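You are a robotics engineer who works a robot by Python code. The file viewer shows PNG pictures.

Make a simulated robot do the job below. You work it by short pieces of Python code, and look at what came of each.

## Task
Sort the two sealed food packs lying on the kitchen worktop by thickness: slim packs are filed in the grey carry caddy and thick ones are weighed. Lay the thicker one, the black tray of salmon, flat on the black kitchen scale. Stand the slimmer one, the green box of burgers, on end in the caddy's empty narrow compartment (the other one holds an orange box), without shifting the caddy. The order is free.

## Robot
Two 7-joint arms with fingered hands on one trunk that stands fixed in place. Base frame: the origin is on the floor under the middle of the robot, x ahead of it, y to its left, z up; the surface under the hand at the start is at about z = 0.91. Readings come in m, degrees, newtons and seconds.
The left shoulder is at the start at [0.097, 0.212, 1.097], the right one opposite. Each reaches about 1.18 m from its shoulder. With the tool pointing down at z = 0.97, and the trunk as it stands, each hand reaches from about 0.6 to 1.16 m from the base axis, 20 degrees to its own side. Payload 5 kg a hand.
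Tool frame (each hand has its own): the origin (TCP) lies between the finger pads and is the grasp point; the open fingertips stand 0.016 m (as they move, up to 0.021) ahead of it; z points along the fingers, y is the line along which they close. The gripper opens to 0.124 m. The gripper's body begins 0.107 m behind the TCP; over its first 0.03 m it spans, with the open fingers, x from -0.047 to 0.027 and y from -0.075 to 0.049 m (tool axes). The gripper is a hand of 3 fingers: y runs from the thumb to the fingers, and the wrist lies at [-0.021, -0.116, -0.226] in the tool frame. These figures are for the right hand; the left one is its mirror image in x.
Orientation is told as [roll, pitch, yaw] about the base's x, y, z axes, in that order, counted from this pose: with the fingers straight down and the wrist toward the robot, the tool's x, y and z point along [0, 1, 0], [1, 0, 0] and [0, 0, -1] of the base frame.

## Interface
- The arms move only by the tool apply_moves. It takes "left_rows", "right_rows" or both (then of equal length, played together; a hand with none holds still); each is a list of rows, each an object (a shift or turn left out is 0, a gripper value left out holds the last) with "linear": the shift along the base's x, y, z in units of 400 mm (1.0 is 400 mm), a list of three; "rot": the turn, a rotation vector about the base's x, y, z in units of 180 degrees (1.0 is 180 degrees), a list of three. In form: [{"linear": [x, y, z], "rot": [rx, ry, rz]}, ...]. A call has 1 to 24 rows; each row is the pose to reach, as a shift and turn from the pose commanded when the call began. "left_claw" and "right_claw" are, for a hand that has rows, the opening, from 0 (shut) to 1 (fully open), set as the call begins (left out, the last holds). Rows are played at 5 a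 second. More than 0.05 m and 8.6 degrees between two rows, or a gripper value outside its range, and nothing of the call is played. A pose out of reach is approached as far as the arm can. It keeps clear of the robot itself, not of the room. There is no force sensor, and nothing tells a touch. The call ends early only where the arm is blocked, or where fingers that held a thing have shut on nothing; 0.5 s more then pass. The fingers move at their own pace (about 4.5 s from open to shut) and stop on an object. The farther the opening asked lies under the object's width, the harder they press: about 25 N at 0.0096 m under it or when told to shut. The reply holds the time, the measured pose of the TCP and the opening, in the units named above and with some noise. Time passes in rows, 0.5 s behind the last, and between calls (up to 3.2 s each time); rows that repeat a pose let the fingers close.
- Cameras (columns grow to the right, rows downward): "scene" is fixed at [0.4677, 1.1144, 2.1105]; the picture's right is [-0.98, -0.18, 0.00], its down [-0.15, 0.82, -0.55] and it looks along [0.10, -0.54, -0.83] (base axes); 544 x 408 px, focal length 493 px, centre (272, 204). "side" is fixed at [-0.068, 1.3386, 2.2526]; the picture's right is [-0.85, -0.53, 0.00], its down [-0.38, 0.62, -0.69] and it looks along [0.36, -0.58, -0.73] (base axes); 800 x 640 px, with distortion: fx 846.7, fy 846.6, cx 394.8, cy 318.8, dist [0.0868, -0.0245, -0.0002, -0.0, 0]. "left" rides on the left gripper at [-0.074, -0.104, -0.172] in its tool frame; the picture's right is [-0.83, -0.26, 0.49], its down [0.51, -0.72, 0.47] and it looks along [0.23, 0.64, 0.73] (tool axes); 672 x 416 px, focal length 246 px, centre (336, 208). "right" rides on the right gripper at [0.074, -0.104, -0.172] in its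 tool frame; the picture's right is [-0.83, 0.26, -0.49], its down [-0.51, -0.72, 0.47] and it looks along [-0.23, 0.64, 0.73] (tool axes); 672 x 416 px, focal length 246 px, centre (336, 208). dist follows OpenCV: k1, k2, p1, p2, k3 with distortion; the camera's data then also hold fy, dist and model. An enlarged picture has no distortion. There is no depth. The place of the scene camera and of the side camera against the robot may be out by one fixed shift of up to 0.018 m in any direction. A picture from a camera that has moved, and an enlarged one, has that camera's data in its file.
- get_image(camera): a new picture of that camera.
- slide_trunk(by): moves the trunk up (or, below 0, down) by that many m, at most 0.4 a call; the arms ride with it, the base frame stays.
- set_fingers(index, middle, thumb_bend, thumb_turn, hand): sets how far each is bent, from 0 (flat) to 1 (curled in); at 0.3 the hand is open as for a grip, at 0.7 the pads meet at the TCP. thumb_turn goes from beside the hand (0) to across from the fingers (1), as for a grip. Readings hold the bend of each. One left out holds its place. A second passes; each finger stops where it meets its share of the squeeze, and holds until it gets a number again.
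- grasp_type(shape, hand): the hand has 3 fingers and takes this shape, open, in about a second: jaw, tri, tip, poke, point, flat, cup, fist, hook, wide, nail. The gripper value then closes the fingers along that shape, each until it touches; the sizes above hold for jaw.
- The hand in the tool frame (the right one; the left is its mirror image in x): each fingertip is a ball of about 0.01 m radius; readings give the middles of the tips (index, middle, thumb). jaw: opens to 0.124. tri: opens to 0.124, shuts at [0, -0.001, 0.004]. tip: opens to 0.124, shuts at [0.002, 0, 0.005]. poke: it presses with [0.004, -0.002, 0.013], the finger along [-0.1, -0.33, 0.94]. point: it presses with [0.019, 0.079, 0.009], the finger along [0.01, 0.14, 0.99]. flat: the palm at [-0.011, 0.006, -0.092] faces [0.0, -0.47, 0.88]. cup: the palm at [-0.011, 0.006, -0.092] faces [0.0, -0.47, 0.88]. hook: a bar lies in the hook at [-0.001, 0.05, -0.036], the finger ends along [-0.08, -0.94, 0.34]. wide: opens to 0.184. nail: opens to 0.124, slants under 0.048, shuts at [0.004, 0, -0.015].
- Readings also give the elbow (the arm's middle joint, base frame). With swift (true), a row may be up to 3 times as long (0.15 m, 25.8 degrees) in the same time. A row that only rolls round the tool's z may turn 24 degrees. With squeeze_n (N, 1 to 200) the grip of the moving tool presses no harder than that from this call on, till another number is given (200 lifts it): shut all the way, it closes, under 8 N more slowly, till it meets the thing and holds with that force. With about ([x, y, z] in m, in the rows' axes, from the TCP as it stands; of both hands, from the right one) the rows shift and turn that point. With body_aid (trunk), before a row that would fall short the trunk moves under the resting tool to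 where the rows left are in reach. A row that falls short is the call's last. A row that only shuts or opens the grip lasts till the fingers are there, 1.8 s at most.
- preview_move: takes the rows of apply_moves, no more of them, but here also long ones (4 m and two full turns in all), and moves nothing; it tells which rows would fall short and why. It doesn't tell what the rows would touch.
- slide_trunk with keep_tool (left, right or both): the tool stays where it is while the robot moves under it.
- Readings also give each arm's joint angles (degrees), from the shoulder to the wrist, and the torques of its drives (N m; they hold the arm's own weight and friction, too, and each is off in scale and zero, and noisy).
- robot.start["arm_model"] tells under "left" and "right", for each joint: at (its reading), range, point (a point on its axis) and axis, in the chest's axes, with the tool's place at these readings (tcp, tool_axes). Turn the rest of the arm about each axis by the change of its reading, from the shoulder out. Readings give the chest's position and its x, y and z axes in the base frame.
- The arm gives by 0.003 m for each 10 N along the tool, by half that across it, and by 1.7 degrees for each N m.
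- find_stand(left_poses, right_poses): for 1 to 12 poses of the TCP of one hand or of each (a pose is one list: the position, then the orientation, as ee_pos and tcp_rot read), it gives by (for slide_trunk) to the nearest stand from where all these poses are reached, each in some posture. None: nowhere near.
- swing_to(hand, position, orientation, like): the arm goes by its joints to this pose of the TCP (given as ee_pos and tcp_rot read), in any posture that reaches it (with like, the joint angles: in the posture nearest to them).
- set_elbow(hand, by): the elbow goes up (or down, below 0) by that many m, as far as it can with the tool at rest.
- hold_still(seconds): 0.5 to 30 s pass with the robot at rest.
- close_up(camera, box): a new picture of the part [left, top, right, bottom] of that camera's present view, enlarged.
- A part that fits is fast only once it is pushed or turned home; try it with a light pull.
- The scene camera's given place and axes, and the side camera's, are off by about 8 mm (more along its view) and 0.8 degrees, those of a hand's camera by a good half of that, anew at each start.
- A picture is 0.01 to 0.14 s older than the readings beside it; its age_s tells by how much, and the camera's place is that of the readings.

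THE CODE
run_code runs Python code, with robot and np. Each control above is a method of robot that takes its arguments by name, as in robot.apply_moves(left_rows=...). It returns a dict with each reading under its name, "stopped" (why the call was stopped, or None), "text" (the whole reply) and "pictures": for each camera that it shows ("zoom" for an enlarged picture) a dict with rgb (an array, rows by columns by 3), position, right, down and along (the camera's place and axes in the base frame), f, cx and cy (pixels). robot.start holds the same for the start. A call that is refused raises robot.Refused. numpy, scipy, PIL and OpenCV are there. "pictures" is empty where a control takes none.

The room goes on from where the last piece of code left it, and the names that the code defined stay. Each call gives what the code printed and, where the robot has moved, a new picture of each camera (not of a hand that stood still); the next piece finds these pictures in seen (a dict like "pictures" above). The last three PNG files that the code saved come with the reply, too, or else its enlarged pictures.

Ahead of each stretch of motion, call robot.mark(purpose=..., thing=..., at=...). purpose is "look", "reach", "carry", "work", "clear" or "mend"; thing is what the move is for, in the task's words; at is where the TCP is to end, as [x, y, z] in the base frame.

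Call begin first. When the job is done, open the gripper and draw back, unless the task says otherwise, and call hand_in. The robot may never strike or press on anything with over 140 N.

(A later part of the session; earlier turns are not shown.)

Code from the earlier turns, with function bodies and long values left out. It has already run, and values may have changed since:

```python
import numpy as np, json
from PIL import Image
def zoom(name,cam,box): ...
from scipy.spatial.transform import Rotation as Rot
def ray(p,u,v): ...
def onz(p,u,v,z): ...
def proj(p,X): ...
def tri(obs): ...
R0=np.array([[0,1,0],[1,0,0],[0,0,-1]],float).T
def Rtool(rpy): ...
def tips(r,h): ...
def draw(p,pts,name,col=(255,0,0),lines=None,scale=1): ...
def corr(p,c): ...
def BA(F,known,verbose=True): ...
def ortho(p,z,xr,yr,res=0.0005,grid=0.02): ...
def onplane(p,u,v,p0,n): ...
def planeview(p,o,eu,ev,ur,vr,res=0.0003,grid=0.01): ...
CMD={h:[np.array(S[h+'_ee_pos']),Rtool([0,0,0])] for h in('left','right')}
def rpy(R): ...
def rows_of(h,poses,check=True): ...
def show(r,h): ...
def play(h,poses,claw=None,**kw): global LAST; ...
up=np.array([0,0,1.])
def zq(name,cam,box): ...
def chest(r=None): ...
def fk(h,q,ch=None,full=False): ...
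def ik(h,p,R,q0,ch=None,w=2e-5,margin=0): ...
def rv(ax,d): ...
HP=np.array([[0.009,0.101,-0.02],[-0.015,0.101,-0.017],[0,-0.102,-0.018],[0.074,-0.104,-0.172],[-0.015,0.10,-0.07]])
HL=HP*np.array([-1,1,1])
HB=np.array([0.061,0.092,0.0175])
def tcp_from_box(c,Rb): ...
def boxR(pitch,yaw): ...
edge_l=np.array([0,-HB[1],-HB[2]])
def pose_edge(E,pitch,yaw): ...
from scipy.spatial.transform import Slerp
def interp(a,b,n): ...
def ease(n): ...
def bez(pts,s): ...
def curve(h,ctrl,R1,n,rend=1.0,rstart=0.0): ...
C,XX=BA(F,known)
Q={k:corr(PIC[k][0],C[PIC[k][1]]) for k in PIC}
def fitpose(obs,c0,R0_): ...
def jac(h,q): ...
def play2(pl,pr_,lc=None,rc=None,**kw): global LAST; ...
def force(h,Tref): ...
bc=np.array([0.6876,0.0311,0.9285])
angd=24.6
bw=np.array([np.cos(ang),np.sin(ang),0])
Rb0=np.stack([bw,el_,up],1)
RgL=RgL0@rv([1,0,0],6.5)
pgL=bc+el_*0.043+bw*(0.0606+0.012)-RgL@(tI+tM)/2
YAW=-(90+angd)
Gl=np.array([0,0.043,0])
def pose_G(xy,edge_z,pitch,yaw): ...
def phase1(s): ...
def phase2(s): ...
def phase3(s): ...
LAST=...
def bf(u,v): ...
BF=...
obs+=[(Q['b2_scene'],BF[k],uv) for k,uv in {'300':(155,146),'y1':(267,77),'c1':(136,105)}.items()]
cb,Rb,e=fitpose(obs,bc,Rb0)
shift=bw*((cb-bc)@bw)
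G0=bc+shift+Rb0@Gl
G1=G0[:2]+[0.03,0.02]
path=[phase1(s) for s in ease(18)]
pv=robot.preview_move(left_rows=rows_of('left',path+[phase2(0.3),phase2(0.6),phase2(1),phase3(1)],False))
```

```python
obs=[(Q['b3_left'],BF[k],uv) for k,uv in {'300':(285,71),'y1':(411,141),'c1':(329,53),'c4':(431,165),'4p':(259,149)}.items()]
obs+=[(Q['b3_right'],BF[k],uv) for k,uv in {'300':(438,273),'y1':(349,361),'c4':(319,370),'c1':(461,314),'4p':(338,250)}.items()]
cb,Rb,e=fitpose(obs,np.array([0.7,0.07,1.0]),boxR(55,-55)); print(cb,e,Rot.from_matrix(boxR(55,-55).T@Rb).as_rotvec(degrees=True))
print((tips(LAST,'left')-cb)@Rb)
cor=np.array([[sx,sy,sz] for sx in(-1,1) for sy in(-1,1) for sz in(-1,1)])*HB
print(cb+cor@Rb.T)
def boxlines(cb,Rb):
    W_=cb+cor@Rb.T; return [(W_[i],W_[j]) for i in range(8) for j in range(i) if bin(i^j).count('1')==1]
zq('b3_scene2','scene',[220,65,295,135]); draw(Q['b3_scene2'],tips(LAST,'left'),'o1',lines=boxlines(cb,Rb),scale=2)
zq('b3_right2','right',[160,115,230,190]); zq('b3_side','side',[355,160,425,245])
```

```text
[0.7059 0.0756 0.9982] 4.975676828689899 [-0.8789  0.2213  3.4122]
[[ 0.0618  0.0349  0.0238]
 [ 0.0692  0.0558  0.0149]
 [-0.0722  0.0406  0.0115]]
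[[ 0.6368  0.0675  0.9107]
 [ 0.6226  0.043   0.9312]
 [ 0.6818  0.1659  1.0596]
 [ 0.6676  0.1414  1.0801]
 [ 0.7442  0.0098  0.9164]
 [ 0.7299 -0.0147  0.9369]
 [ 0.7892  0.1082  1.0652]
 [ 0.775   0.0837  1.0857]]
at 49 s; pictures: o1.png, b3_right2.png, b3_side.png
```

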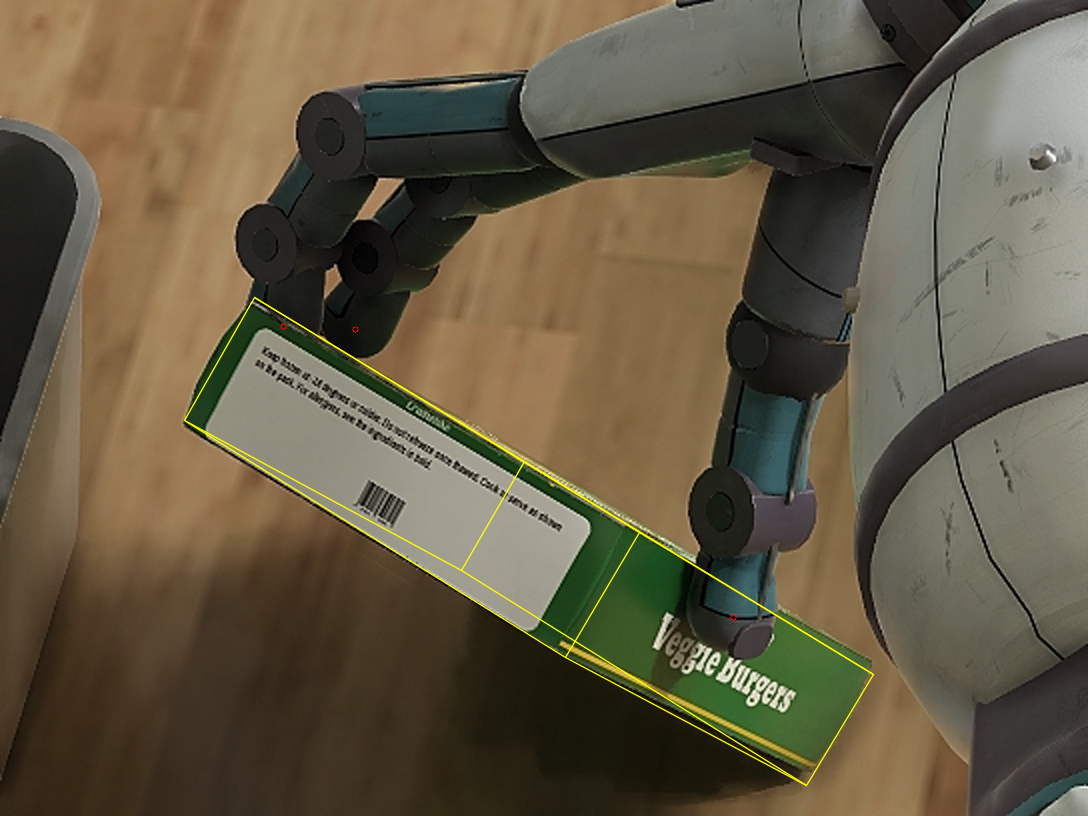

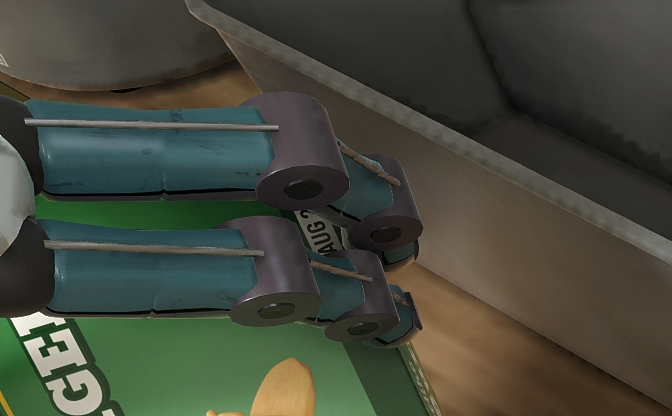

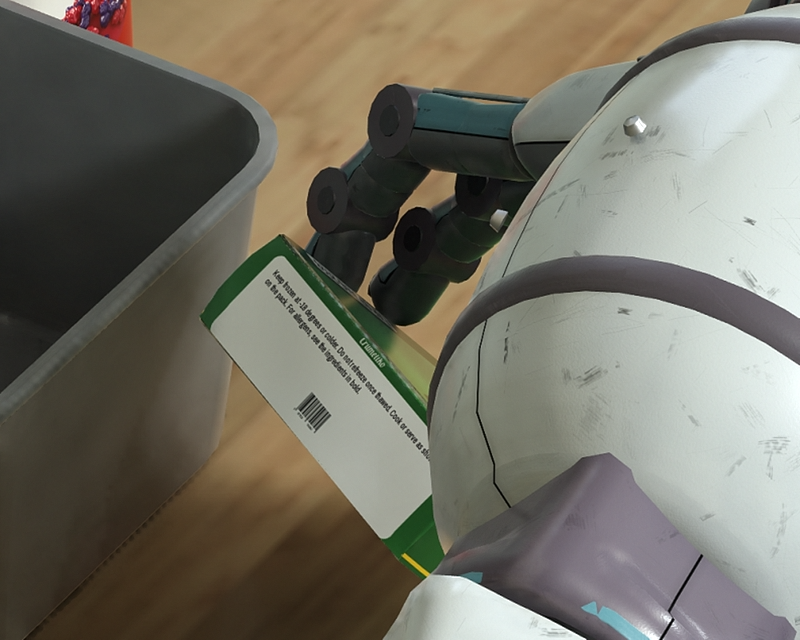

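```python
obs+=[(Q['b3_scene2'],np.array(s)*[0.0606,0.092,0.0175],np.array(uv)/2) for s,uv in [((1,1,1),(253,299)),((1,1,-1),(184,420)),((-1,1,-1),(558,652)),((-1,1,1),(634,525)),((-1,-1,1),(873,661)),((-1,-1,-1),(805,779))]]
cb,Rb,e=fitpose(obs,cb,Rb); print(cb,e,(tips(LAST,'left')-cb)@Rb); print(cb+cor@Rb.T)
piv=cb+Rb@edge_l; ax=Rb[:,0].copy(); ax[2]=0; ax/=np.linalg.norm(ax)
th=np.degrees(np.arcsin(Rb[2,2])); print('pivot',piv,ax,th)
pc=cb+Rb@(np.array([-1,-1,-1])*HB)
def tip_path(yaw):
    out=[];p0,Ra=CMD['left']
    for s,u in zip([0.22,0.45,0.66,0.82,0.93,0.98,1.0],[0,0.02,0.15,0.4,0.7,0.92,1.0]):
        Rs=rv(up,yaw*u)@rv(ax,th*s); out.append((pc+Rs@(p0-pc),Rs@Ra))
    return out
ok=None
for yaw in (0,-8,-16):
    path=tip_path(yaw); t=robot.preview_move(left_rows=rows_of('left',path))['text']
    q=np.array(LAST['left_joint angles'])
    for p,R_ in path: q,e=ik('left',p,R_,q)
    pts=fk('left',q,full=True)[2]; print(yaw,t.split('\n')[0],np.round(q),'el',pts[3],'wr',pts[5],'cam',p+R_@HL[3])
    if t.startswith('every row') and ok is None: ok=path
```

```text
[0.7062 0.0752 0.9989] 5.653077090870994 [[ 0.061   0.0347  0.024 ]
 [ 0.0683  0.0557  0.0152]
 [-0.0729  0.0398  0.0105]]
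[[ 0.6362  0.0668  0.9121]
 [ 0.6222  0.0422  0.9328]
 [ 0.6825  0.1654  1.0604]
 [ 0.6685  0.1409  1.0811]
 [ 0.7438  0.0094  0.9166]
 [ 0.7298 -0.0151  0.9373]
 [ 0.7901  0.1081  1.0649]
 [ 0.7761  0.0835  1.0856]]
pivot [0.69   0.0381 0.9144] [ 0.8825 -0.4703  0.    ] 36.233015506116516
0 every row is in reach [ 154.   17. -105.  126.   58. -115.   50.] el [0.5146 0.3149 1.3111] wr [ 0.4575 -0.1018  1.1718] cam [ 0.4639 -0.0967  1.0622]
-8 every row is in reach [ 150.   20. -101.  131.   51. -114.   43.] el [0.5194 0.3454 1.2829] wr [ 0.4358 -0.0753  1.1718] cam [ 0.4428 -0.0711  1.0622]
-16 every row is in reach [ 150.   24. -101.  135.   48. -108.   39.] el [0.51   0.3731 1.282 ] wr [ 0.418  -0.046   1.1718] cam [ 0.4255 -0.0428  1.0622]
at 49 s; pictures: scene, side
```

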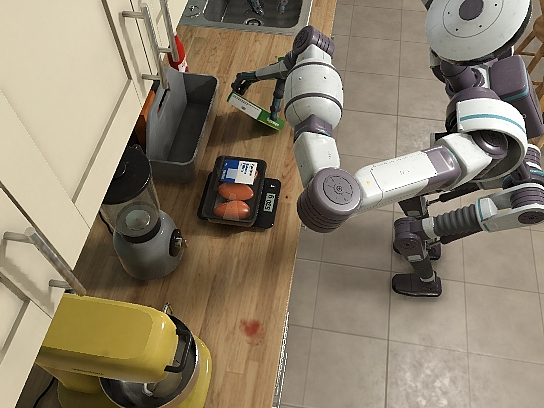

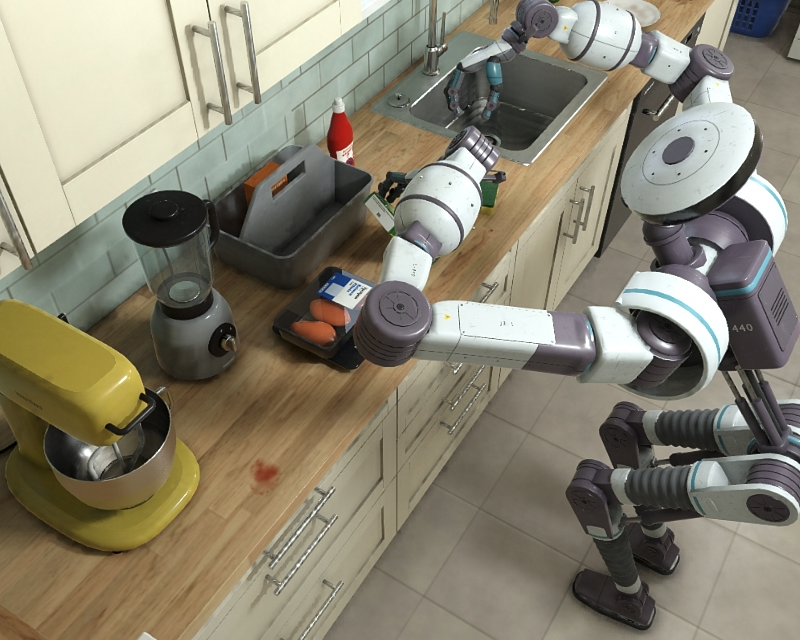

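```python
path=tip_path(-14)
robot.mark(purpose='mend',thing='green box of burgers',at=path[-1][0].tolist())
r=play('left',path)
Rs=rv(up,-14)@rv(ax,th); cb_e=pc+Rs@(cb-pc); Rb_e=Rs@Rb
zq('b4_left','left',[230,100,600,400]); zq('b4_right','right',[0,60,310,290]); zq('b4_scene','scene',[205,40,325,150])
```

```text
t 51.1 stopped None
  ee_pos [0.6244, 0.0333, 1.0464]
  tcp_rot [64.5, 4.3, -38.1]
  opening 0.1186
  bend [0.14, 0.12, 0.11, 1.0]
  fingertips [[-0.0076, 0.1016, -0.019], [0.0151, 0.109, -0.022], [0.0069, -0.0284, 0.0074]]
  joint angles [153.7, 22.3, -103.2, 134.3, 50.4, -107.5, 42.5]
  joint torques [32.12, 0.2, 16.29, -3.05, -2.09, -1.15, 0.11]
  elbow [0.5033, 0.3587, 1.3017]
  cmd [0.626  0.0335 1.0473] [ 64.4964   4.2026 -38.0806] chest [0.0814, 0.0015, 1.1083]
at 51 s; pictures: scene, left, side, b4_left.png, b4_right.png, b4_scene.png
```

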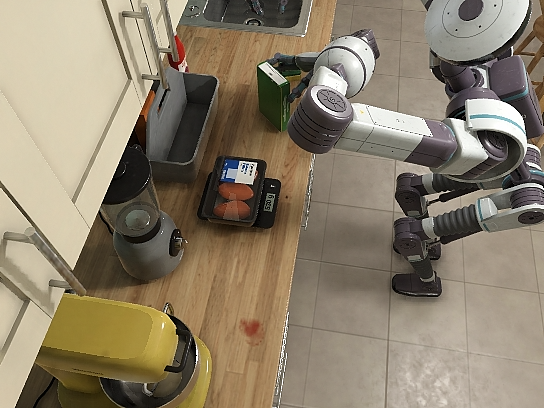

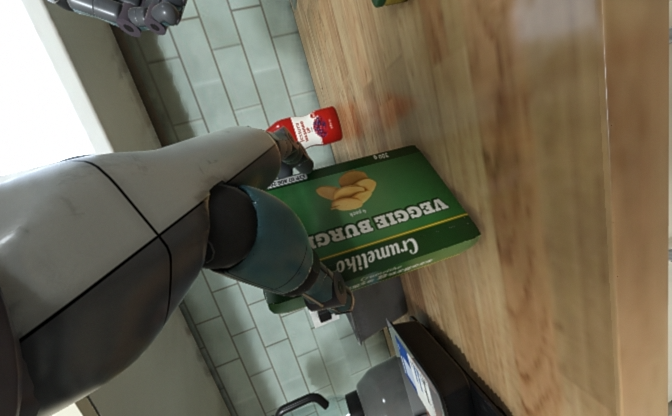

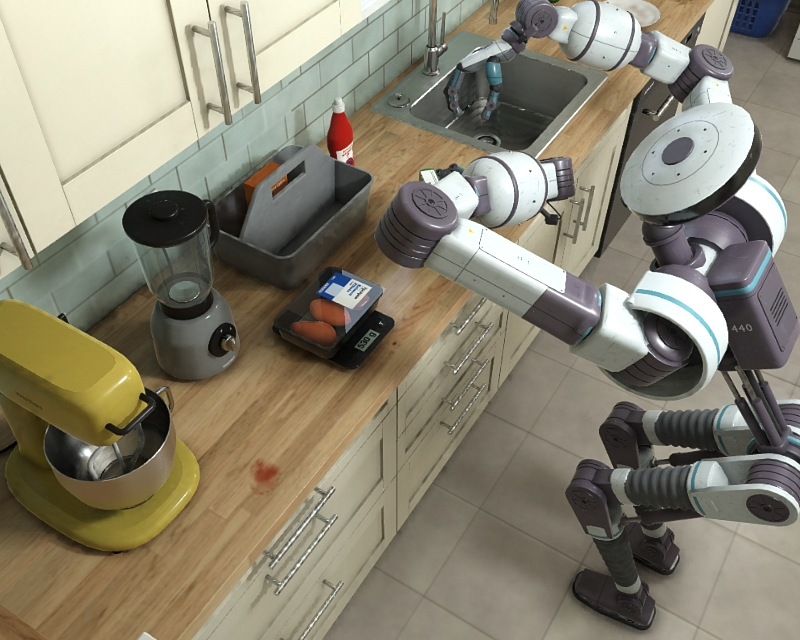

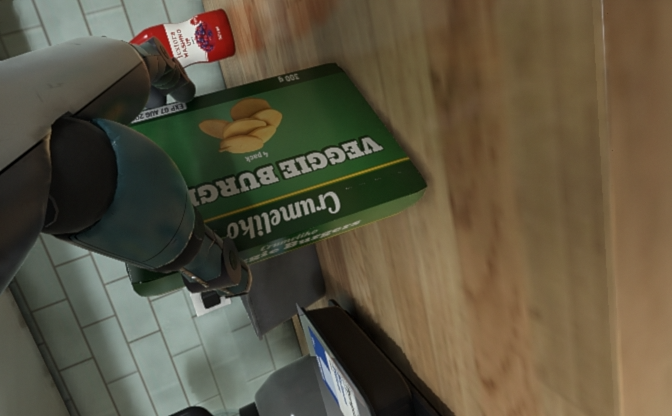

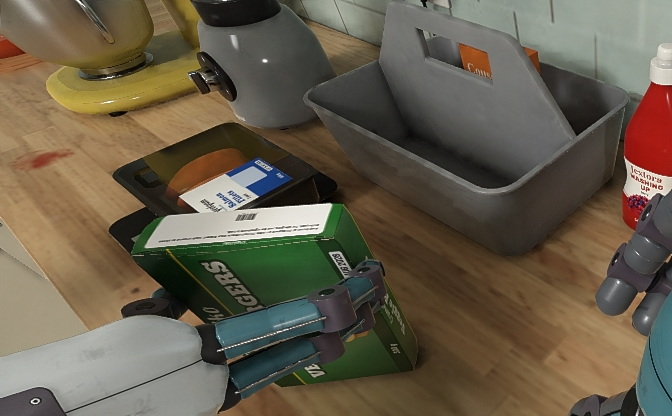

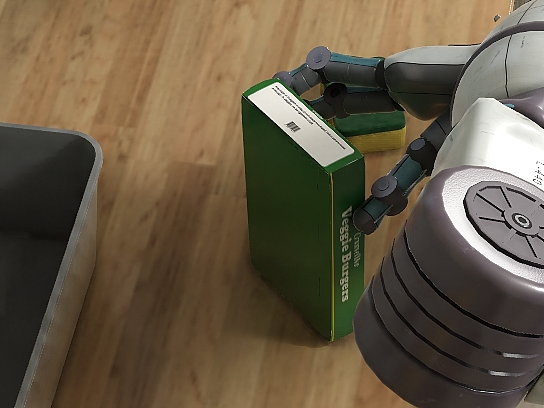

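```python
HBm=np.array([0.0606,0.092,0.0175])
obs=[(Q['b4_left'],BF[k],uv) for k,uv in {'300':(288,77),'y1':(408,159),'c1':(333,62),'c4':(427,184),'4p':(256,156)}.items()]
obs+=[(Q['b4_right'],BF[k],uv) for k,uv in {'300':(394,350),'y1':(304,384),'y2':(169,250),'c2':(335,238),'c3':(131,254)}.items()]
obs+=[(Q['b4_scene'],np.array(s)*HBm,uv) for s,uv in [((1,1,-1),(243,95)),((-1,1,-1),(331,173)),((-1,1,1),(364,156)),((-1,-1,-1),(332,341)),((1,-1,-1),(251,263))]]
cb,Rb,e=fitpose(obs,cb_e,Rb_e); print(cb,cb_e,e);print(Rb);print((tips(LAST,'left')-cb)@Rb); print(cb+cor@Rb.T)
draw(Q['b4_scene'],tips(LAST,'left'),'o1',lines=boxlines(cb,Rb),scale=2); draw(Q['b4_right'],tips(LAST,'left'),'o2',lines=boxlines(cb,Rb),scale=1.5)
```

```text
[0.6655 0.0171 1.0093] [0.6665 0.0141 1.0059] 3.7407716245117513
[[ 0.7062  0.0242 -0.7076]
 [-0.7059 -0.0516 -0.7064]
 [-0.0536  0.9984 -0.0194]]
[[ 0.0608  0.0346  0.025 ]
 [ 0.0678  0.056   0.0165]
 [-0.0718  0.0387  0.0106]]
[[ 0.6326  0.0772  0.921 ]
 [ 0.6078  0.0525  0.9204]
 [ 0.637   0.0677  1.1047]
 [ 0.6123  0.043   1.1041]
 [ 0.7187 -0.0089  0.9145]
 [ 0.694  -0.0336  0.9138]
 [ 0.7232 -0.0184  1.0982]
 [ 0.6984 -0.0431  1.0975]]
at 51 s; pictures: o1.png, o2.png
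```

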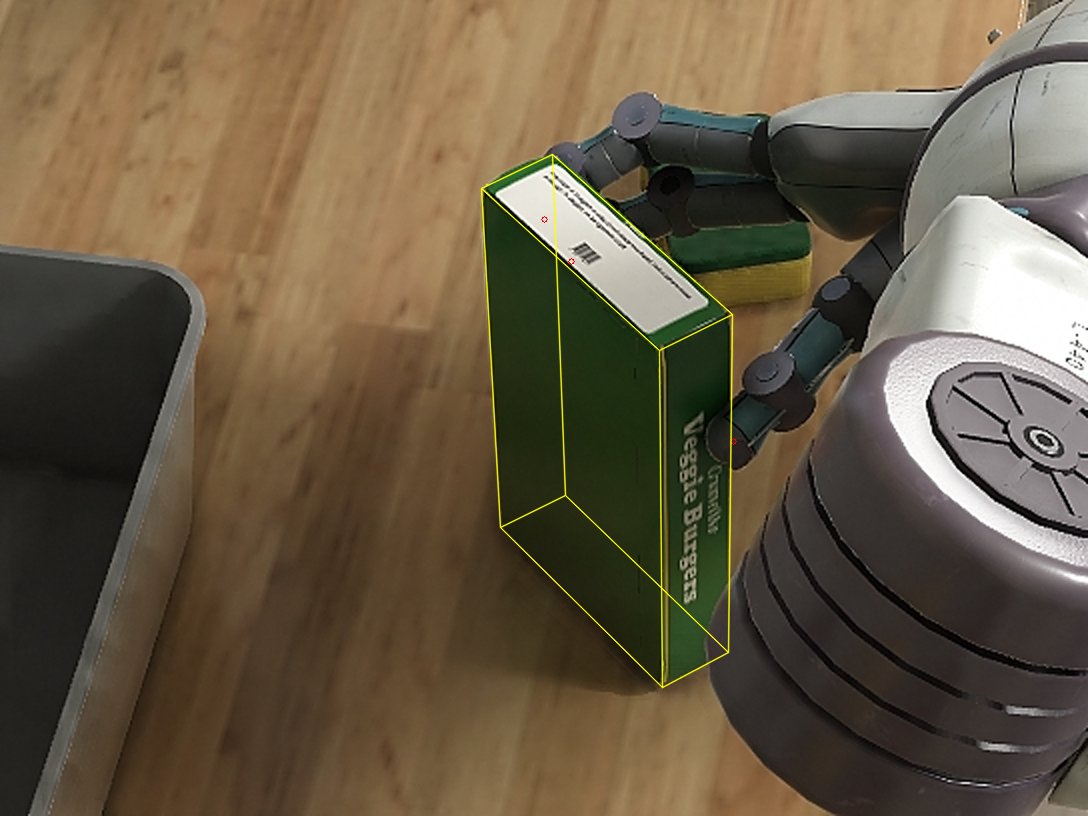

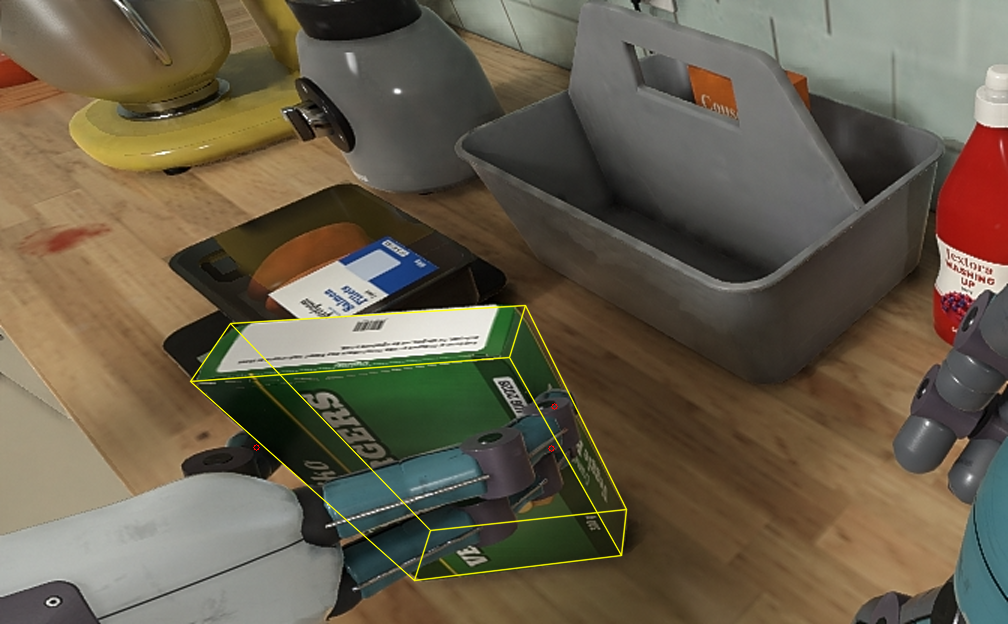

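```python
X=onz(Q['d_scene'],274,172,0.985); print('PIP outer',Rtool([-34.8,-0.1,9.0]).T@(X-np.array([0.7121,0.4601,0.9564])))
print('caddy base front',onz(Q['b1_left'],220,89,0.911),onz(Q['b1_left'],310,93,0.911),onz(Q['b2_left'],100,21,0.911),onz(Q['b2_left'],280,25,0.911),onz(Q['caddy_side'],540,474,0.911))
print('floor/divider line',onplane(Q['caddy_scene'],262,225,[0.965,0,0],np.array([1,0,0.])),onplane(Q['caddy_side'],450,355,[0.965,0,0],np.array([1,0,0.])),'right end',onplane(Q['caddy_scene'],291,142,[0.965,0,0],np.array([1,0,0.])),onplane(Q['caddy_side'],558,262,[0.965,0,0],np.array([1,0,0.])))
Image.fromarray(planeview(Q['caddy_side'],[0.965,0,0],np.array([0,-1.,0]),np.array([0,0,-1.]),(-0.34,0.06),(-1.14,-0.90),res=0.0005,grid=0.02)).save('o1.png')
# cupboard lower front edge (a line along y): intersect the two viewing planes
def xz(p,u,v):
    o,d=ray(p,u,v); return o[[0,2]],d[[0,2]]
(o1,d1),(o2,d2)=xz(Q['s_scene'],106,200),xz(Q['s_side'],200,140)
t=np.linalg.solve(np.stack([d1,-d2],1),o2-o1); print('cupboard edge x,z',o1+d1*t[0])
Image.fromarray(np.hstack([ortho(Q[k],0.911,(0.80,1.0),(-0.06,0.36),res=0.0007) for k in('caddy_side','caddy_right')])).save('o2.png')
qr=np.array(LAST['right_joint angles'])
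for roll in (30,40,50):
    Rp=rv(up,45)@rv([1,0,0],roll)@R0; Rq=rv([1,0,0],roll)@R0; g=np.array([0.6655,0.017,1.065])
    W=[tuple(CMD['right']),(g-Rp[:,2]*0.09,Rp),(g,Rp),(np.array([0.75,0.05,1.21]),Rq),(np.array([0.89,0.085,1.2]),Rq),(np.array([0.89,0.085,1.07]),Rq)]
    q=qr.copy(); print(roll,robot.preview_move(right_rows=rows_of('right',W[1:],False))['text'].split('\n')[0])
    for a,b in zip(W[:-1],W[1:]):
        for p,R_ in interp(a,b,4): q,e=ik('right',p,R_,q)
        pts=fk('right',q,full=True)[2]; print('   ',p,np.round(q),round(e,4),'el',pts[3],'wr',pts[5],'cam',p+R_@HP[3])
```

```text
PIP outer [ 0.0148  0.0724 -0.045 ]
caddy base front [0.8566 0.0891 0.911 ] [0.8577 0.0098 0.911 ] [0.8533 0.2007 0.911 ] [0.8587 0.0198 0.911 ] [0.853  0.1608 0.911 ]
floor/divider line [0.965  0.1195 0.9066] [0.965 0.103 0.915] right end [ 0.965  -0.0141  0.9096] [ 0.965  -0.0166  0.9112]
cupboard edge x,z [0.8173 1.4519]
30 every row is in reach
    [ 0.6973 -0.0148  1.1429] [ 137.   44.  -77.   99.  -62.   66. -158.] 0.0 el [ 0.4556 -0.5198  1.1747] wr [ 0.7083 -0.1895  1.3276] cam [ 0.6393 -0.1039  1.3289]
    [0.6655 0.017  1.065 ] [ 133.   46.  -80.  108.  -68.   58. -153.] 0.0 el [ 0.4544 -0.527   1.1468] wr [ 0.6764 -0.1576  1.2496] cam [ 0.6075 -0.072   1.251 ]
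    [0.75 0.05 1.21] [152.  37. -86. 103. -92.  66. -97.] 0.0 el [ 0.4578 -0.4704  1.2774] wr [ 0.6342 -0.0812  1.3946] cam [0.646  0.0281 1.396 ]
    [0.89  0.085 1.2  ] [ 147.   25.  -87.   80.  -91.   62. -111.] 0.0 el [ 0.5136 -0.3828  1.2617] wr [ 0.7742 -0.0462  1.3846] cam [0.786  0.0631 1.386 ]
    [0.89  0.085 1.07 ] [ 140.   28.  -92.   88. -100.   55. -104.] 0.0 el [ 0.5217 -0.4068  1.2047] wr [ 0.7742 -0.0462  1.2546] cam [0.786  0.0631 1.256 ]
40 every row is in reach
    [ 0.7064 -0.0239  1.1339] [ 132.   45.  -75.   96.  -55.   65. -161.] 0.0 el [ 0.4548 -0.5266  1.1459] wr [ 0.7386 -0.2198  1.293 ] cam [ 0.671  -0.1355  1.3133]
    [0.6655 0.017  1.065 ] [ 129.   46.  -78.  106.  -60.   56. -156.] 0.0 el [ 0.4516 -0.533   1.122 ] wr [ 0.6977 -0.1789  1.2241] cam [ 0.6301 -0.0946  1.2443]
    [0.75 0.05 1.21] [150.  41. -86. 106. -93.  57. -92.] 0.0 el [ 0.4478 -0.4969  1.2556] wr [ 0.6342 -0.1113  1.369 ] cam [ 0.646  -0.0039  1.3893]
    [0.89  0.085 1.2  ] [ 145.   29.  -87.   83.  -90.   54. -107.] 0.0 el [ 0.5087 -0.4109  1.2412] wr [ 0.7742 -0.0763  1.359 ] cam [0.786  0.0311 1.3793]
    [0.89  0.085 1.07 ] [ 138.   32.  -91.   90. -100.   46. -100.] 0.0 el [ 0.5139 -0.432   1.184 ] wr [ 0.7742 -0.0763  1.229 ] cam [0.786  0.0311 1.2493]
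50 every row is in reach
    [ 0.7143 -0.0318  1.1229] [ 127.   46.  -73.   93.  -47.   64. -163.] 0.0 el [ 0.4537 -0.5311  1.1161] wr [ 0.7643 -0.2455  1.2515] cam [ 0.7002 -0.1648  1.2901]
    [0.6655 0.017  1.065 ] [ 124.   47.  -76.  104.  -52.   54. -159.] 0.0 el [ 0.4489 -0.5369  1.0961] wr [ 0.7155 -0.1967  1.1936] cam [ 0.6515 -0.1161  1.2322]
    [0.75 0.05 1.21] [148.  44. -87. 109. -94.  48. -87.] 0.0 el [ 0.4371 -0.5196  1.2353] wr [ 0.6342 -0.1365  1.3386] cam [ 0.646  -0.0342  1.3772]
    [0.89  0.085 1.2  ] [ 142.   32.  -87.   86.  -89.   45. -103.] 0.0 el [ 0.5029 -0.4348  1.2208] wr [ 0.7742 -0.1015  1.3286] cam [0.786  0.0008 1.3672]
    [0.89  0.085 1.07 ] [135.  35. -91.  92. -99.  37. -97.] 0.0 el [ 0.5062 -0.4525  1.1639] wr [ 0.7742 -0.1015  1.1986] cam [0.786  0.0008 1.2372]
at 51 s; pictures: scene, side, o1.png, o2.png
```

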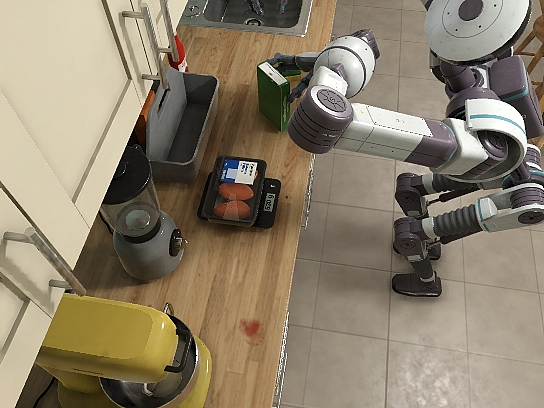

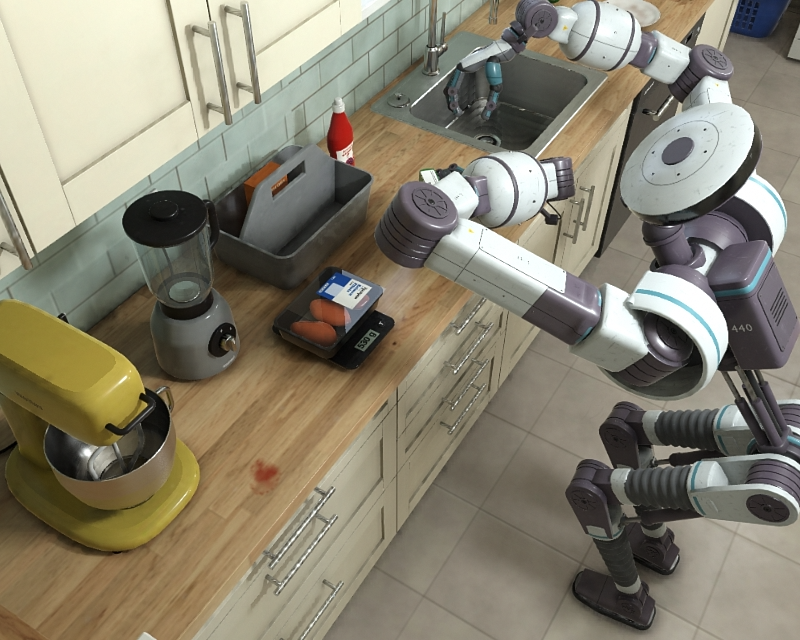

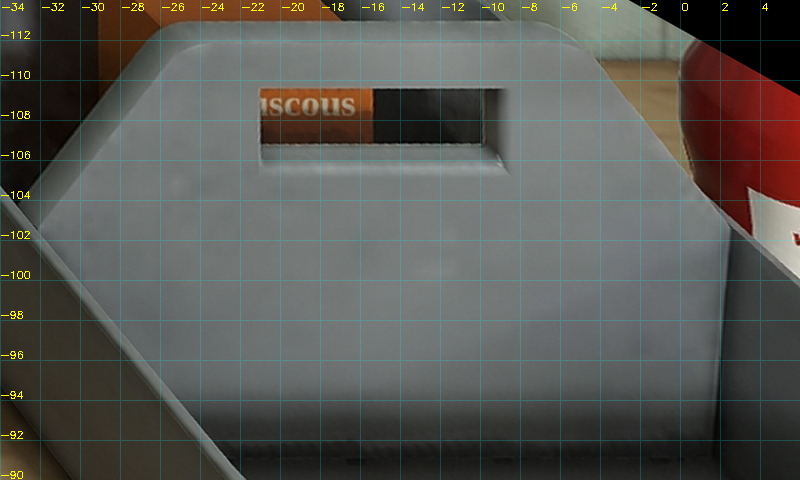

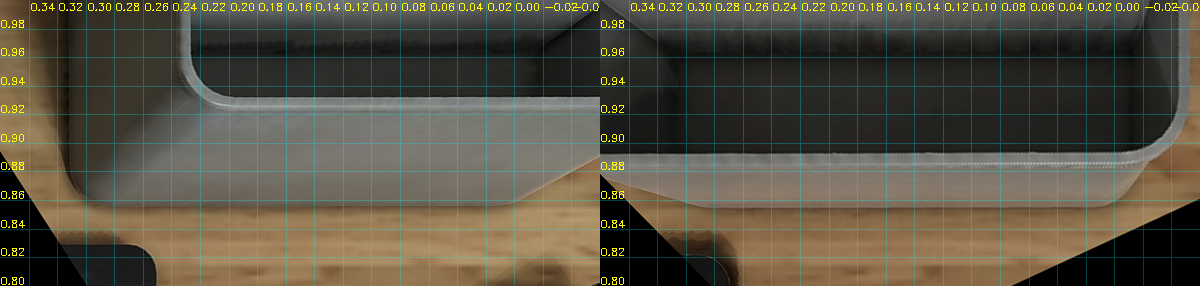

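```python
nn=Rb[:,2].copy();nn[2]=0;nn/=np.linalg.norm(nn); Ru=np.stack([np.cross(up,nn),up,nn],1)
foot=np.array([0.0606,-0.092,0]); f0=cb+Rb@foot; f1=f0.copy(); f1[2]=0.9115
Rs=Ru@Rb.T; p0,Ra=CMD['left']; p1=f1+Rs@(p0-f0); print(p1-p0,Rot.from_matrix(Rs).as_rotvec(degrees=True))
robot.mark(purpose='mend',thing='green box of burgers',at=p1.tolist())
r=play('left',curve('left',[p1],Rs@Ra,3))
LAST=robot.set_fingers(thumb_bend=0.25,hand='left'); show(LAST,'left')
cb_e=f1-Ru@foot
zq('b5_left','left',[230,100,600,400]); zq('b5_right','right',[0,60,310,310]); zq('b5_scene','scene',[205,40,325,150])
```

```text
[-0.0031  0.0068 -0.0077] [-2.9586 -1.387  -0.0297]
t 52.1 stopped None
  ee_pos [0.6208, 0.0387, 1.0397]
  tcp_rot [63.2, 1.5, -38.2]
  opening 0.1187
  bend [0.14, 0.12, 0.11, 1.0]
  fingertips [[-0.0076, 0.1016, -0.019], [0.0151, 0.109, -0.022], [0.0086, -0.0283, 0.0071]]
  joint angles [152.9, 23.7, -103.4, 136.1, 48.2, -107.6, 45.1]
  joint torques [32.18, -0.63, 14.47, -2.53, -1.92, -1.14, -0.03]
  elbow [0.5012, 0.3713, 1.2973]
  cmd [0.6229 0.0403 1.0396] [ 63.0241   1.2846 -38.1808] chest [0.0809, 0.0012, 1.1084]
t 53.1 stopped None
  ee_pos [0.6217, 0.0395, 1.0395]
  tcp_rot [63.0, 1.2, -38.2]
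  opening 0.1345
  bend [0.15, 0.17, 0.32, 0.97]
  fingertips [[-0.0072, 0.1013, -0.0182], [0.0142, 0.0998, -0.0173], [-0.0041, -0.0456, 0.0078]]
  joint angles [152.7, 23.9, -103.4, 136.3, 47.8, -107.6, 45.4]
  joint torques [30.73, -0.08, 13.77, -3.3, -1.21, -0.88, -0.12]
  elbow [0.5029, 0.373, 1.2928]
  cmd [0.6229 0.0403 1.0396] [ 63.0241   1.2846 -38.1808] chest [0.0808, -0.0006, 1.1081]
at 53 s; pictures: scene, left, side, b5_left.png, b5_right.png, b5_scene.png
```

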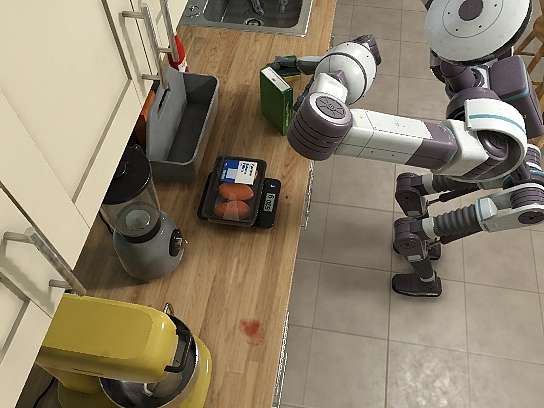

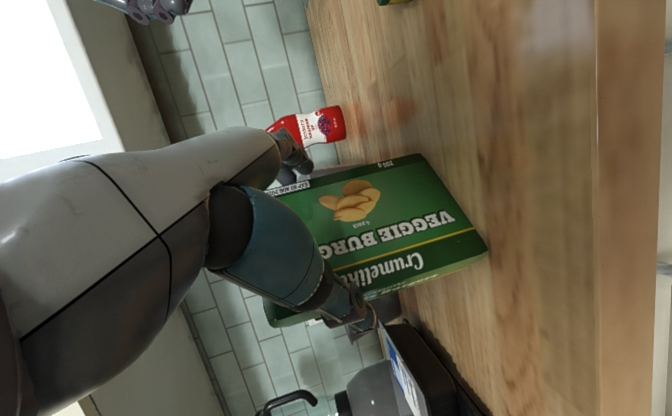

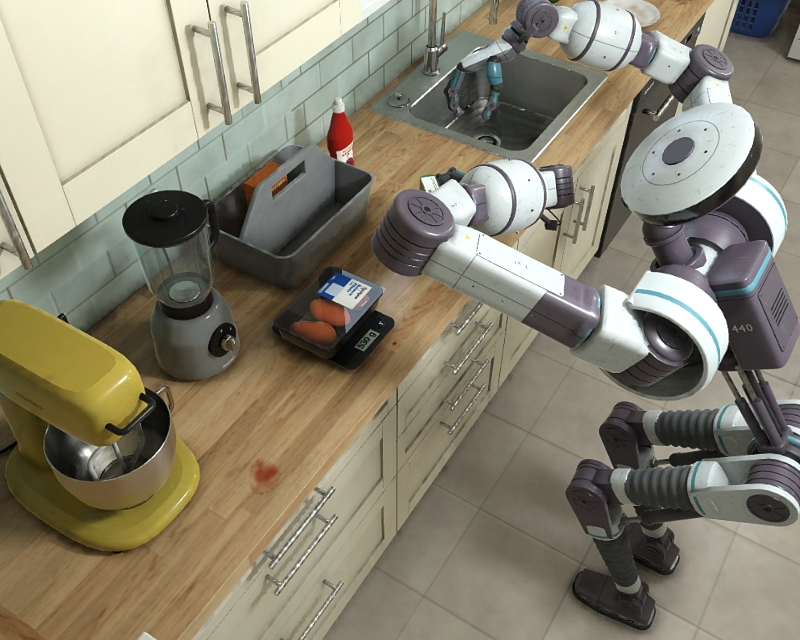

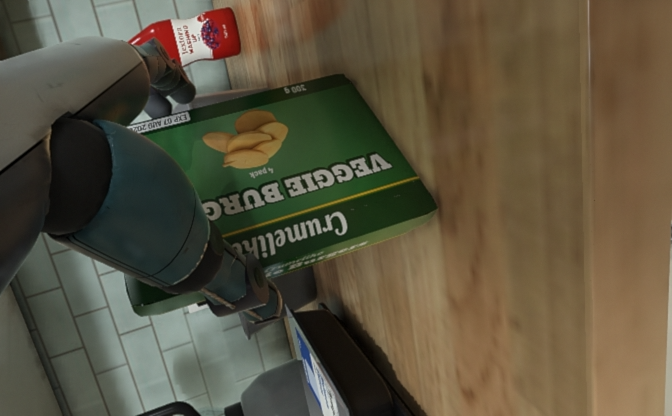

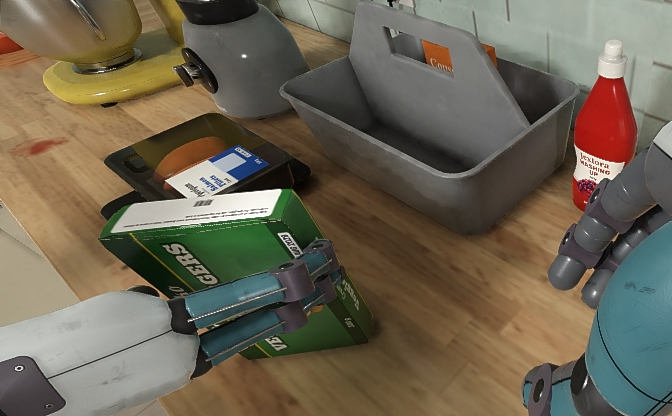

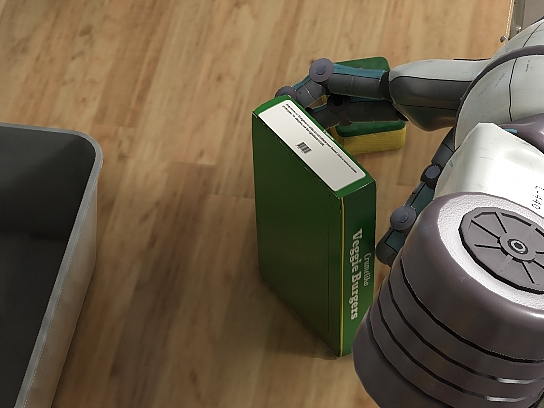

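```python
obs=[(Q['b5_left'],BF[k],uv) for k,uv in {'300':(294,89),'y1':(418,178),'c1':(341,73),'c4':(438,207),'4p':(262,172)}.items()]
obs+=[(Q['b5_right'],BF[k],uv) for k,uv in {'300':(349,323),'y1':(268,357),'y2':(132,235),'c2':(281,219),'c3':(98,238)}.items()]
obs+=[(Q['b5_scene'],np.array(s)*HBm,uv) for s,uv in [((1,1,-1),(252,112)),((-1,1,-1),(341,197)),((-1,1,1),(375,180)),((-1,-1,-1),(339,357)),((1,-1,-1),(260,274))]]
cb,Rb,e=fitpose(obs,cb_e,Ru); print(cb,cb_e,e);print(Rb);print((tips(LAST,'left')-cb)@Rb)
nn=Rb[:,2].copy();nn[2]=0;nn/=np.linalg.norm(nn); Ru=np.stack([np.cross(up,nn),up,nn],1)
def boxdist(Pw,cb,Rb):
    q=np.abs((Pw-cb)@Rb)-HBm; return np.linalg.norm(np.maximum(q,0),axis=-1)+np.minimum(q.max(-1),0)
ft=np.array(LAST['left_fingertips'])
handpts=np.vstack([ft,[0,-0.045,-0.02],[0,-0.04,-0.06],[0,0.03,-0.09],[-0.009,0.085,-0.06],[0.015,0.1,-0.07],[-0.074,-0.104,-0.172]])
p0,Ra=CMD['left']; parkL=np.array([0.55,0.46,1.17]); RparkL=Rtool([0,0,0])
seg1=[(bez([p0,p0+nn*0.035,p0+nn*0.04+up*0.03,p0+nn*0.04+up*0.11],s),Ra) for s in (0.08,0.25,0.48,0.68,0.85,1.0)]
p1=seg1[-1][0]; sl=Slerp([0,1],Rot.from_matrix([Ra,RparkL]))
ss=np.sin(np.linspace(0,1,17)[1:]*np.pi/2); rr=ease(16)
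seg2=[(bez([p1,p1+[0,0.0,0.07],[0.56,0.22,1.21],parkL],s),sl(u).as_matrix()) for s,u in zip(ss*0.6+rr*0.4,rr)]
pl=seg1+seg2
q=np.array(LAST['left_joint angles'])
for p,R_ in pl:
    q,e=ik('left',p,R_,q); print(p,round(boxdist(p+handpts@R_.T,cb,Ru).min()-0.01,3),np.round(q),fk('left',q,full=True)[2][5])
yawb=np.degrees(np.arctan2(-nn[1],-nn[0])); print('yaw',yawb)
Rp=rv(up,yawb)@rv([1,0,0],40)@R0
gP=np.array([cb[0],cb[1],1.071])
pre=gP-Rp[:,2]*0.085
pr_=[tuple(CMD['right'])]*11+curve('right',[[0.74,-0.15,1.17],pre-Rp[:,2]*0.05,pre],Rp,13)
print(robot.preview_move(left_rows=rows_of('left',pl),right_rows=rows_of('right',pr_))['text'])
```

```text
[0.6551 0.0303 1.0057] [0.6633 0.0219 1.0035] 3.240391191028664
[[ 0.7008  0.0068 -0.7133]
 [-0.7133 -0.0084 -0.7008]
 [-0.0108  0.9999 -0.001 ]]
[[ 0.0726  0.0343  0.0237]
 [ 0.07    0.053   0.0134]
 [-0.0763  0.0267  0.0181]]
[0.6173 0.0348 1.0402] 0.001 [ 153.   23. -103.  136.   49. -108.   46.] [ 0.4102 -0.0457  1.1641]
[0.6079 0.0256 1.0456] 0.009 [ 153.   22. -102.  136.   50. -110.   47.] [ 0.4008 -0.055   1.1695]
[0.5998 0.0176 1.0626] 0.019 [ 154.   21. -100.  136.   53. -110.   46.] [ 0.3927 -0.063   1.1865]
[0.5961 0.0139 1.0875] 0.025 [ 156.   21.  -97.  135.   55. -110.   45.] [ 0.389  -0.0666  1.2114]
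[0.5947 0.0125 1.1169] 0.034 [ 158.   21.  -95.  134.   58. -110.   42.] [ 0.3876 -0.068   1.2408]
[0.5944 0.0123 1.1496] 0.052 [ 160.   22.  -92.  132.   60. -110.   39.] [ 0.3873 -0.0683  1.2735]
[0.594  0.0147 1.1619] 0.061 [ 160.   23.  -91.  132.   62. -110.   38.] [ 0.3878 -0.0658  1.2873]
[0.5927 0.0228 1.1733] 0.07 [ 161.   24.  -90.  131.   63. -110.   38.] [ 0.3892 -0.0574  1.3032]
[0.5905 0.0376 1.1834] 0.08 [ 161.   27.  -88.  131.   65. -109.   39.] [ 0.3913 -0.0416  1.3204]
[0.5872 0.0598 1.1915] 0.091 [ 161.   30.  -86.  131.   67. -109.   40.] [ 0.3941 -0.0175  1.3379]
[0.5831 0.0894 1.1972] 0.101 [ 161.   35.  -84.  132.   70. -109.   41.] [0.3975 0.0156 1.3547]
[0.5785 0.1256 1.2004] 0.108 [ 160.   41.  -82.  133.   73. -108.   42.] [0.4015 0.0573 1.3699]
[0.5735 0.1672 1.2011] 0.118 [ 160.   48.  -80.  133.   76. -106.   43.] [0.4059 0.1066 1.3827]
[0.5685 0.2124 1.1996] 0.139 [ 159.   55.  -79.  133.   79. -105.   43.] [0.4105 0.1616 1.3925]
[0.5638 0.2592 1.1963] 0.172 [ 158.   62.  -77.  132.   81. -102.   42.] [0.4153 0.2198 1.3991]
[0.5598 0.3052 1.1918] 0.212 [ 157.   69.  -77.  131.   84. -100.   40.] [0.4198 0.2782 1.4025]
[0.5564 0.3482 1.1866] 0.253 [157.  75. -76. 129.  86. -98.  38.] [0.424  0.3338 1.4034]
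[0.5539 0.3862 1.1815] 0.291 [156.  80. -76. 126.  88. -97.  36.] [0.4276 0.3835 1.4023]
[0.552  0.4175 1.1768] 0.324 [155.  83. -76. 124.  90. -96.  35.] [0.4305 0.4248 1.4002]
[0.5509 0.4408 1.1731] 0.348 [155.  86. -77. 122.  91. -95.  33.] [0.4326 0.4558 1.3979]
[0.5502 0.4552 1.1708] 0.364 [155.  87. -77. 120.  92. -95.  33.] [0.4338 0.4749 1.3962]
[0.55 0.46 1.17] 0.369 [155.  87. -77. 120.  92. -95.  32.] [0.4343 0.4814 1.3955]
yaw 44.492032033368865
Traceback (most recent call last):
  File "code44", line 25, in <module>
    print(robot.preview_move(left_rows=rows_of('left',pl),right_rows=rows_of('right',pr_))['text'])
          ~~~~~~~~~~~~~~~~~~^^^^^^^^^^^^^^^^^^^^^^^^^^^^^^^^^^^^^^^^^^^^^^^^^^^^^^^^^^^^^^
Refused: give rows for one hand, or as many for the one as for the other
at 53 s; pictures: none, as the robot has not moved
```

```python
print('head top',tri([(Q['s_scene'],470,10),(Q['s_side'],678,151)]))
seg1=[(bez([p0,p0+nn*0.028,p0+nn*0.03+up*0.03,p0+nn*0.015+up*0.10],s),Ra) for s in (0.08,0.25,0.48,0.68,0.85,1.0)]
p1=seg1[-1][0]; parkL=np.array([0.57,0.47,1.15])
ss=np.sin(np.linspace(0,1,17)[1:]*np.pi/2)
seg2=[(bez([p1,p1+[0.03,0.01,0.07],[0.63,0.24,1.19],parkL],s),sl(u).as_matrix()) for s,u in zip(ss*0.7+rr*0.3,rr)]
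pl=seg1+seg2; pl+=[pl[-1]]*2
q=np.array(LAST['left_joint angles'])
for (p,R_),(p2,R2_) in zip(pl,pr_):
    q,e=ik('left',p,R_,q); H1=p+handpts@R_.T
    print(p,round(boxdist(H1,cb,Ru).min()-0.01,3),'to right',round(np.linalg.norm(H1-p2,axis=1).min(),3),fk('left',q,full=True)[2][5])
pv=robot.preview_move(left_rows=rows_of('left',pl),right_rows=rows_of('right',pr_)); print(pv['text'])
if pv['text'].startswith('every row') and min(boxdist(p+handpts@R_.T,cb,Ru).min() for p,R_ in pl[1:])>0.014:
    robot.mark(purpose='reach',thing='green box of burgers',at=gP.tolist())
    r=play2(pl,pr_,rc=0.40)
    zq('b6_right','right',[150,130,480,416]); zq('b6_scene','scene',[205,30,325,150]); zq('b6_side','side',[360,100,500,260])
```

```text
head top (array([0.1874, 0.0015, 1.3627]), [0.0008, 0.0008])
[0.6185 0.0359 1.0402] 0.0 to right 0.192 [ 0.4114 -0.0446  1.1641]
[0.6113 0.0289 1.0454] 0.005 to right 0.187 [ 0.4042 -0.0516  1.1693]
[0.6063 0.0239 1.0615] 0.011 to right 0.182 [ 0.3992 -0.0566  1.1854]
[0.6059 0.0235 1.0844] 0.012 to right 0.181 [ 0.3988 -0.057   1.2083]
[0.6082 0.0259 1.1108] 0.016 to right 0.185 [ 0.4012 -0.0547  1.2347]
[0.6122 0.0298 1.1396] 0.031 to right 0.195 [ 0.4051 -0.0508  1.2635]
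[0.618  0.0348 1.1533] 0.042 to right 0.203 [ 0.4118 -0.0457  1.2787]
[0.6227 0.0462 1.165 ] 0.053 to right 0.219 [ 0.4192 -0.034   1.2949]
[0.6261 0.0645 1.1744] 0.065 to right 0.241 [ 0.4269 -0.0147  1.3114]
[0.6278 0.0897 1.1811] 0.077 to right 0.27 [0.4347 0.0125 1.3275]
[0.6276 0.1214 1.1849] 0.094 to right 0.306 [0.442  0.0477 1.3425]
[0.6256 0.1586 1.1861] 0.113 to right 0.344 [0.4486 0.0903 1.3556]
[0.6216 0.1999 1.1849] 0.135 to right 0.378 [0.454  0.1393 1.3665]
[0.6161 0.2435 1.1818] 0.161 to right 0.406 [0.4581 0.1927 1.3747]
[0.6092 0.2875 1.1773] 0.195 to right 0.429 [0.4607 0.2482 1.38  ]
[0.6016 0.3302 1.1719] 0.234 to right 0.447 [0.4617 0.3032 1.3827]
[0.5937 0.3695 1.1663] 0.272 to right 0.46 [0.4613 0.3551 1.3831]
[0.5861 0.4039 1.161 ] 0.306 to right 0.47 [0.4599 0.4012 1.3818]
[0.5795 0.4321 1.1565] 0.336 to right 0.476 [0.458  0.4394 1.3798]
[0.5744 0.4529 1.1529] 0.358 to right 0.48 [0.4561 0.4678 1.3777]
[0.5711 0.4657 1.1507] 0.372 to right 0.481 [0.4547 0.4854 1.3761]
[0.57 0.47 1.15] 0.376 to right 0.478 [0.4543 0.4914 1.3755]
[0.57 0.47 1.15] 0.376 to right 0.474 [0.4543 0.4914 1.3755]
[0.57 0.47 1.15] 0.376 to right 0.473 [0.4543 0.4914 1.3755]
every row is in reach
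left fingertips at the last pose, as now bent (base frame): [[0.67, 0.461, 1.168], [0.669, 0.483, 1.168], [0.523, 0.465, 1.142]]
right fingertips at the last pose, as now bent (base frame): [[0.71, 0.02, 1.138], [0.723, 0.008, 1.124], [0.669, -0.031, 1.135]]
t 58.3 stopped None
  ee_pos [0.568, 0.4706, 1.15]
  tcp_rot [0.1, 0.0, 0.1]
  opening 0.1346
  bend [0.15, 0.17, 0.33, 0.98]
  fingertips [[-0.0072, 0.1013, -0.0182], [0.0141, 0.0985, -0.0162], [-0.0041, -0.0456, 0.0078]]
  joint angles [148.6, 87.5, -74.4, 118.7, 90.2, -91.8, 31.1]
  joint torques [15.62, -15.54, 14.68, -1.4, -0.61, 1.26, -0.15]
  elbow [0.1462, 0.6866, 1.1268]
  cmd [0.57 0.47 1.15] [0. 0. 0.] chest [0.0807, -0.0004, 1.1083]
  tips [[0.6693, 0.4635, 1.1682], [0.6665, 0.4848, 1.1662], [0.5224, 0.4664, 1.1422]]
t 58.3 stopped None
  ee_pos [0.6933, -0.0097, 1.1362]
  tcp_rot [39.7, -0.1, 44.3]
  opening 0.0718
  bend [0.47, 0.47, 0.47, 1.0]
  fingertips [[0.0081, 0.0465, 0.0052], [-0.0155, 0.0464, 0.0046], [0.0004, -0.048, 0.0035]]
  joint angles [132.8, 45.1, -75.3, 98.1, -55.9, 63.1, -157.5]
  joint torques [39.62, -2.14, 16.53, -2.4, 1.07, -1.37, 0.26]
  elbow [0.4517, -0.5252, 1.1492]
  cmd [ 0.6934 -0.0087  1.1361] [40.     0.    44.492] chest [0.0807, -0.0004, 1.1083]
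  tips [[0.7199, 0.0296, 1.1375], [0.7328, 0.0163, 1.1228], [0.6572, -0.0414, 1.1337]]
at 58 s; pictures: scene, right, left, side, b6_right.png, b6_scene.png, b6_side.png
```

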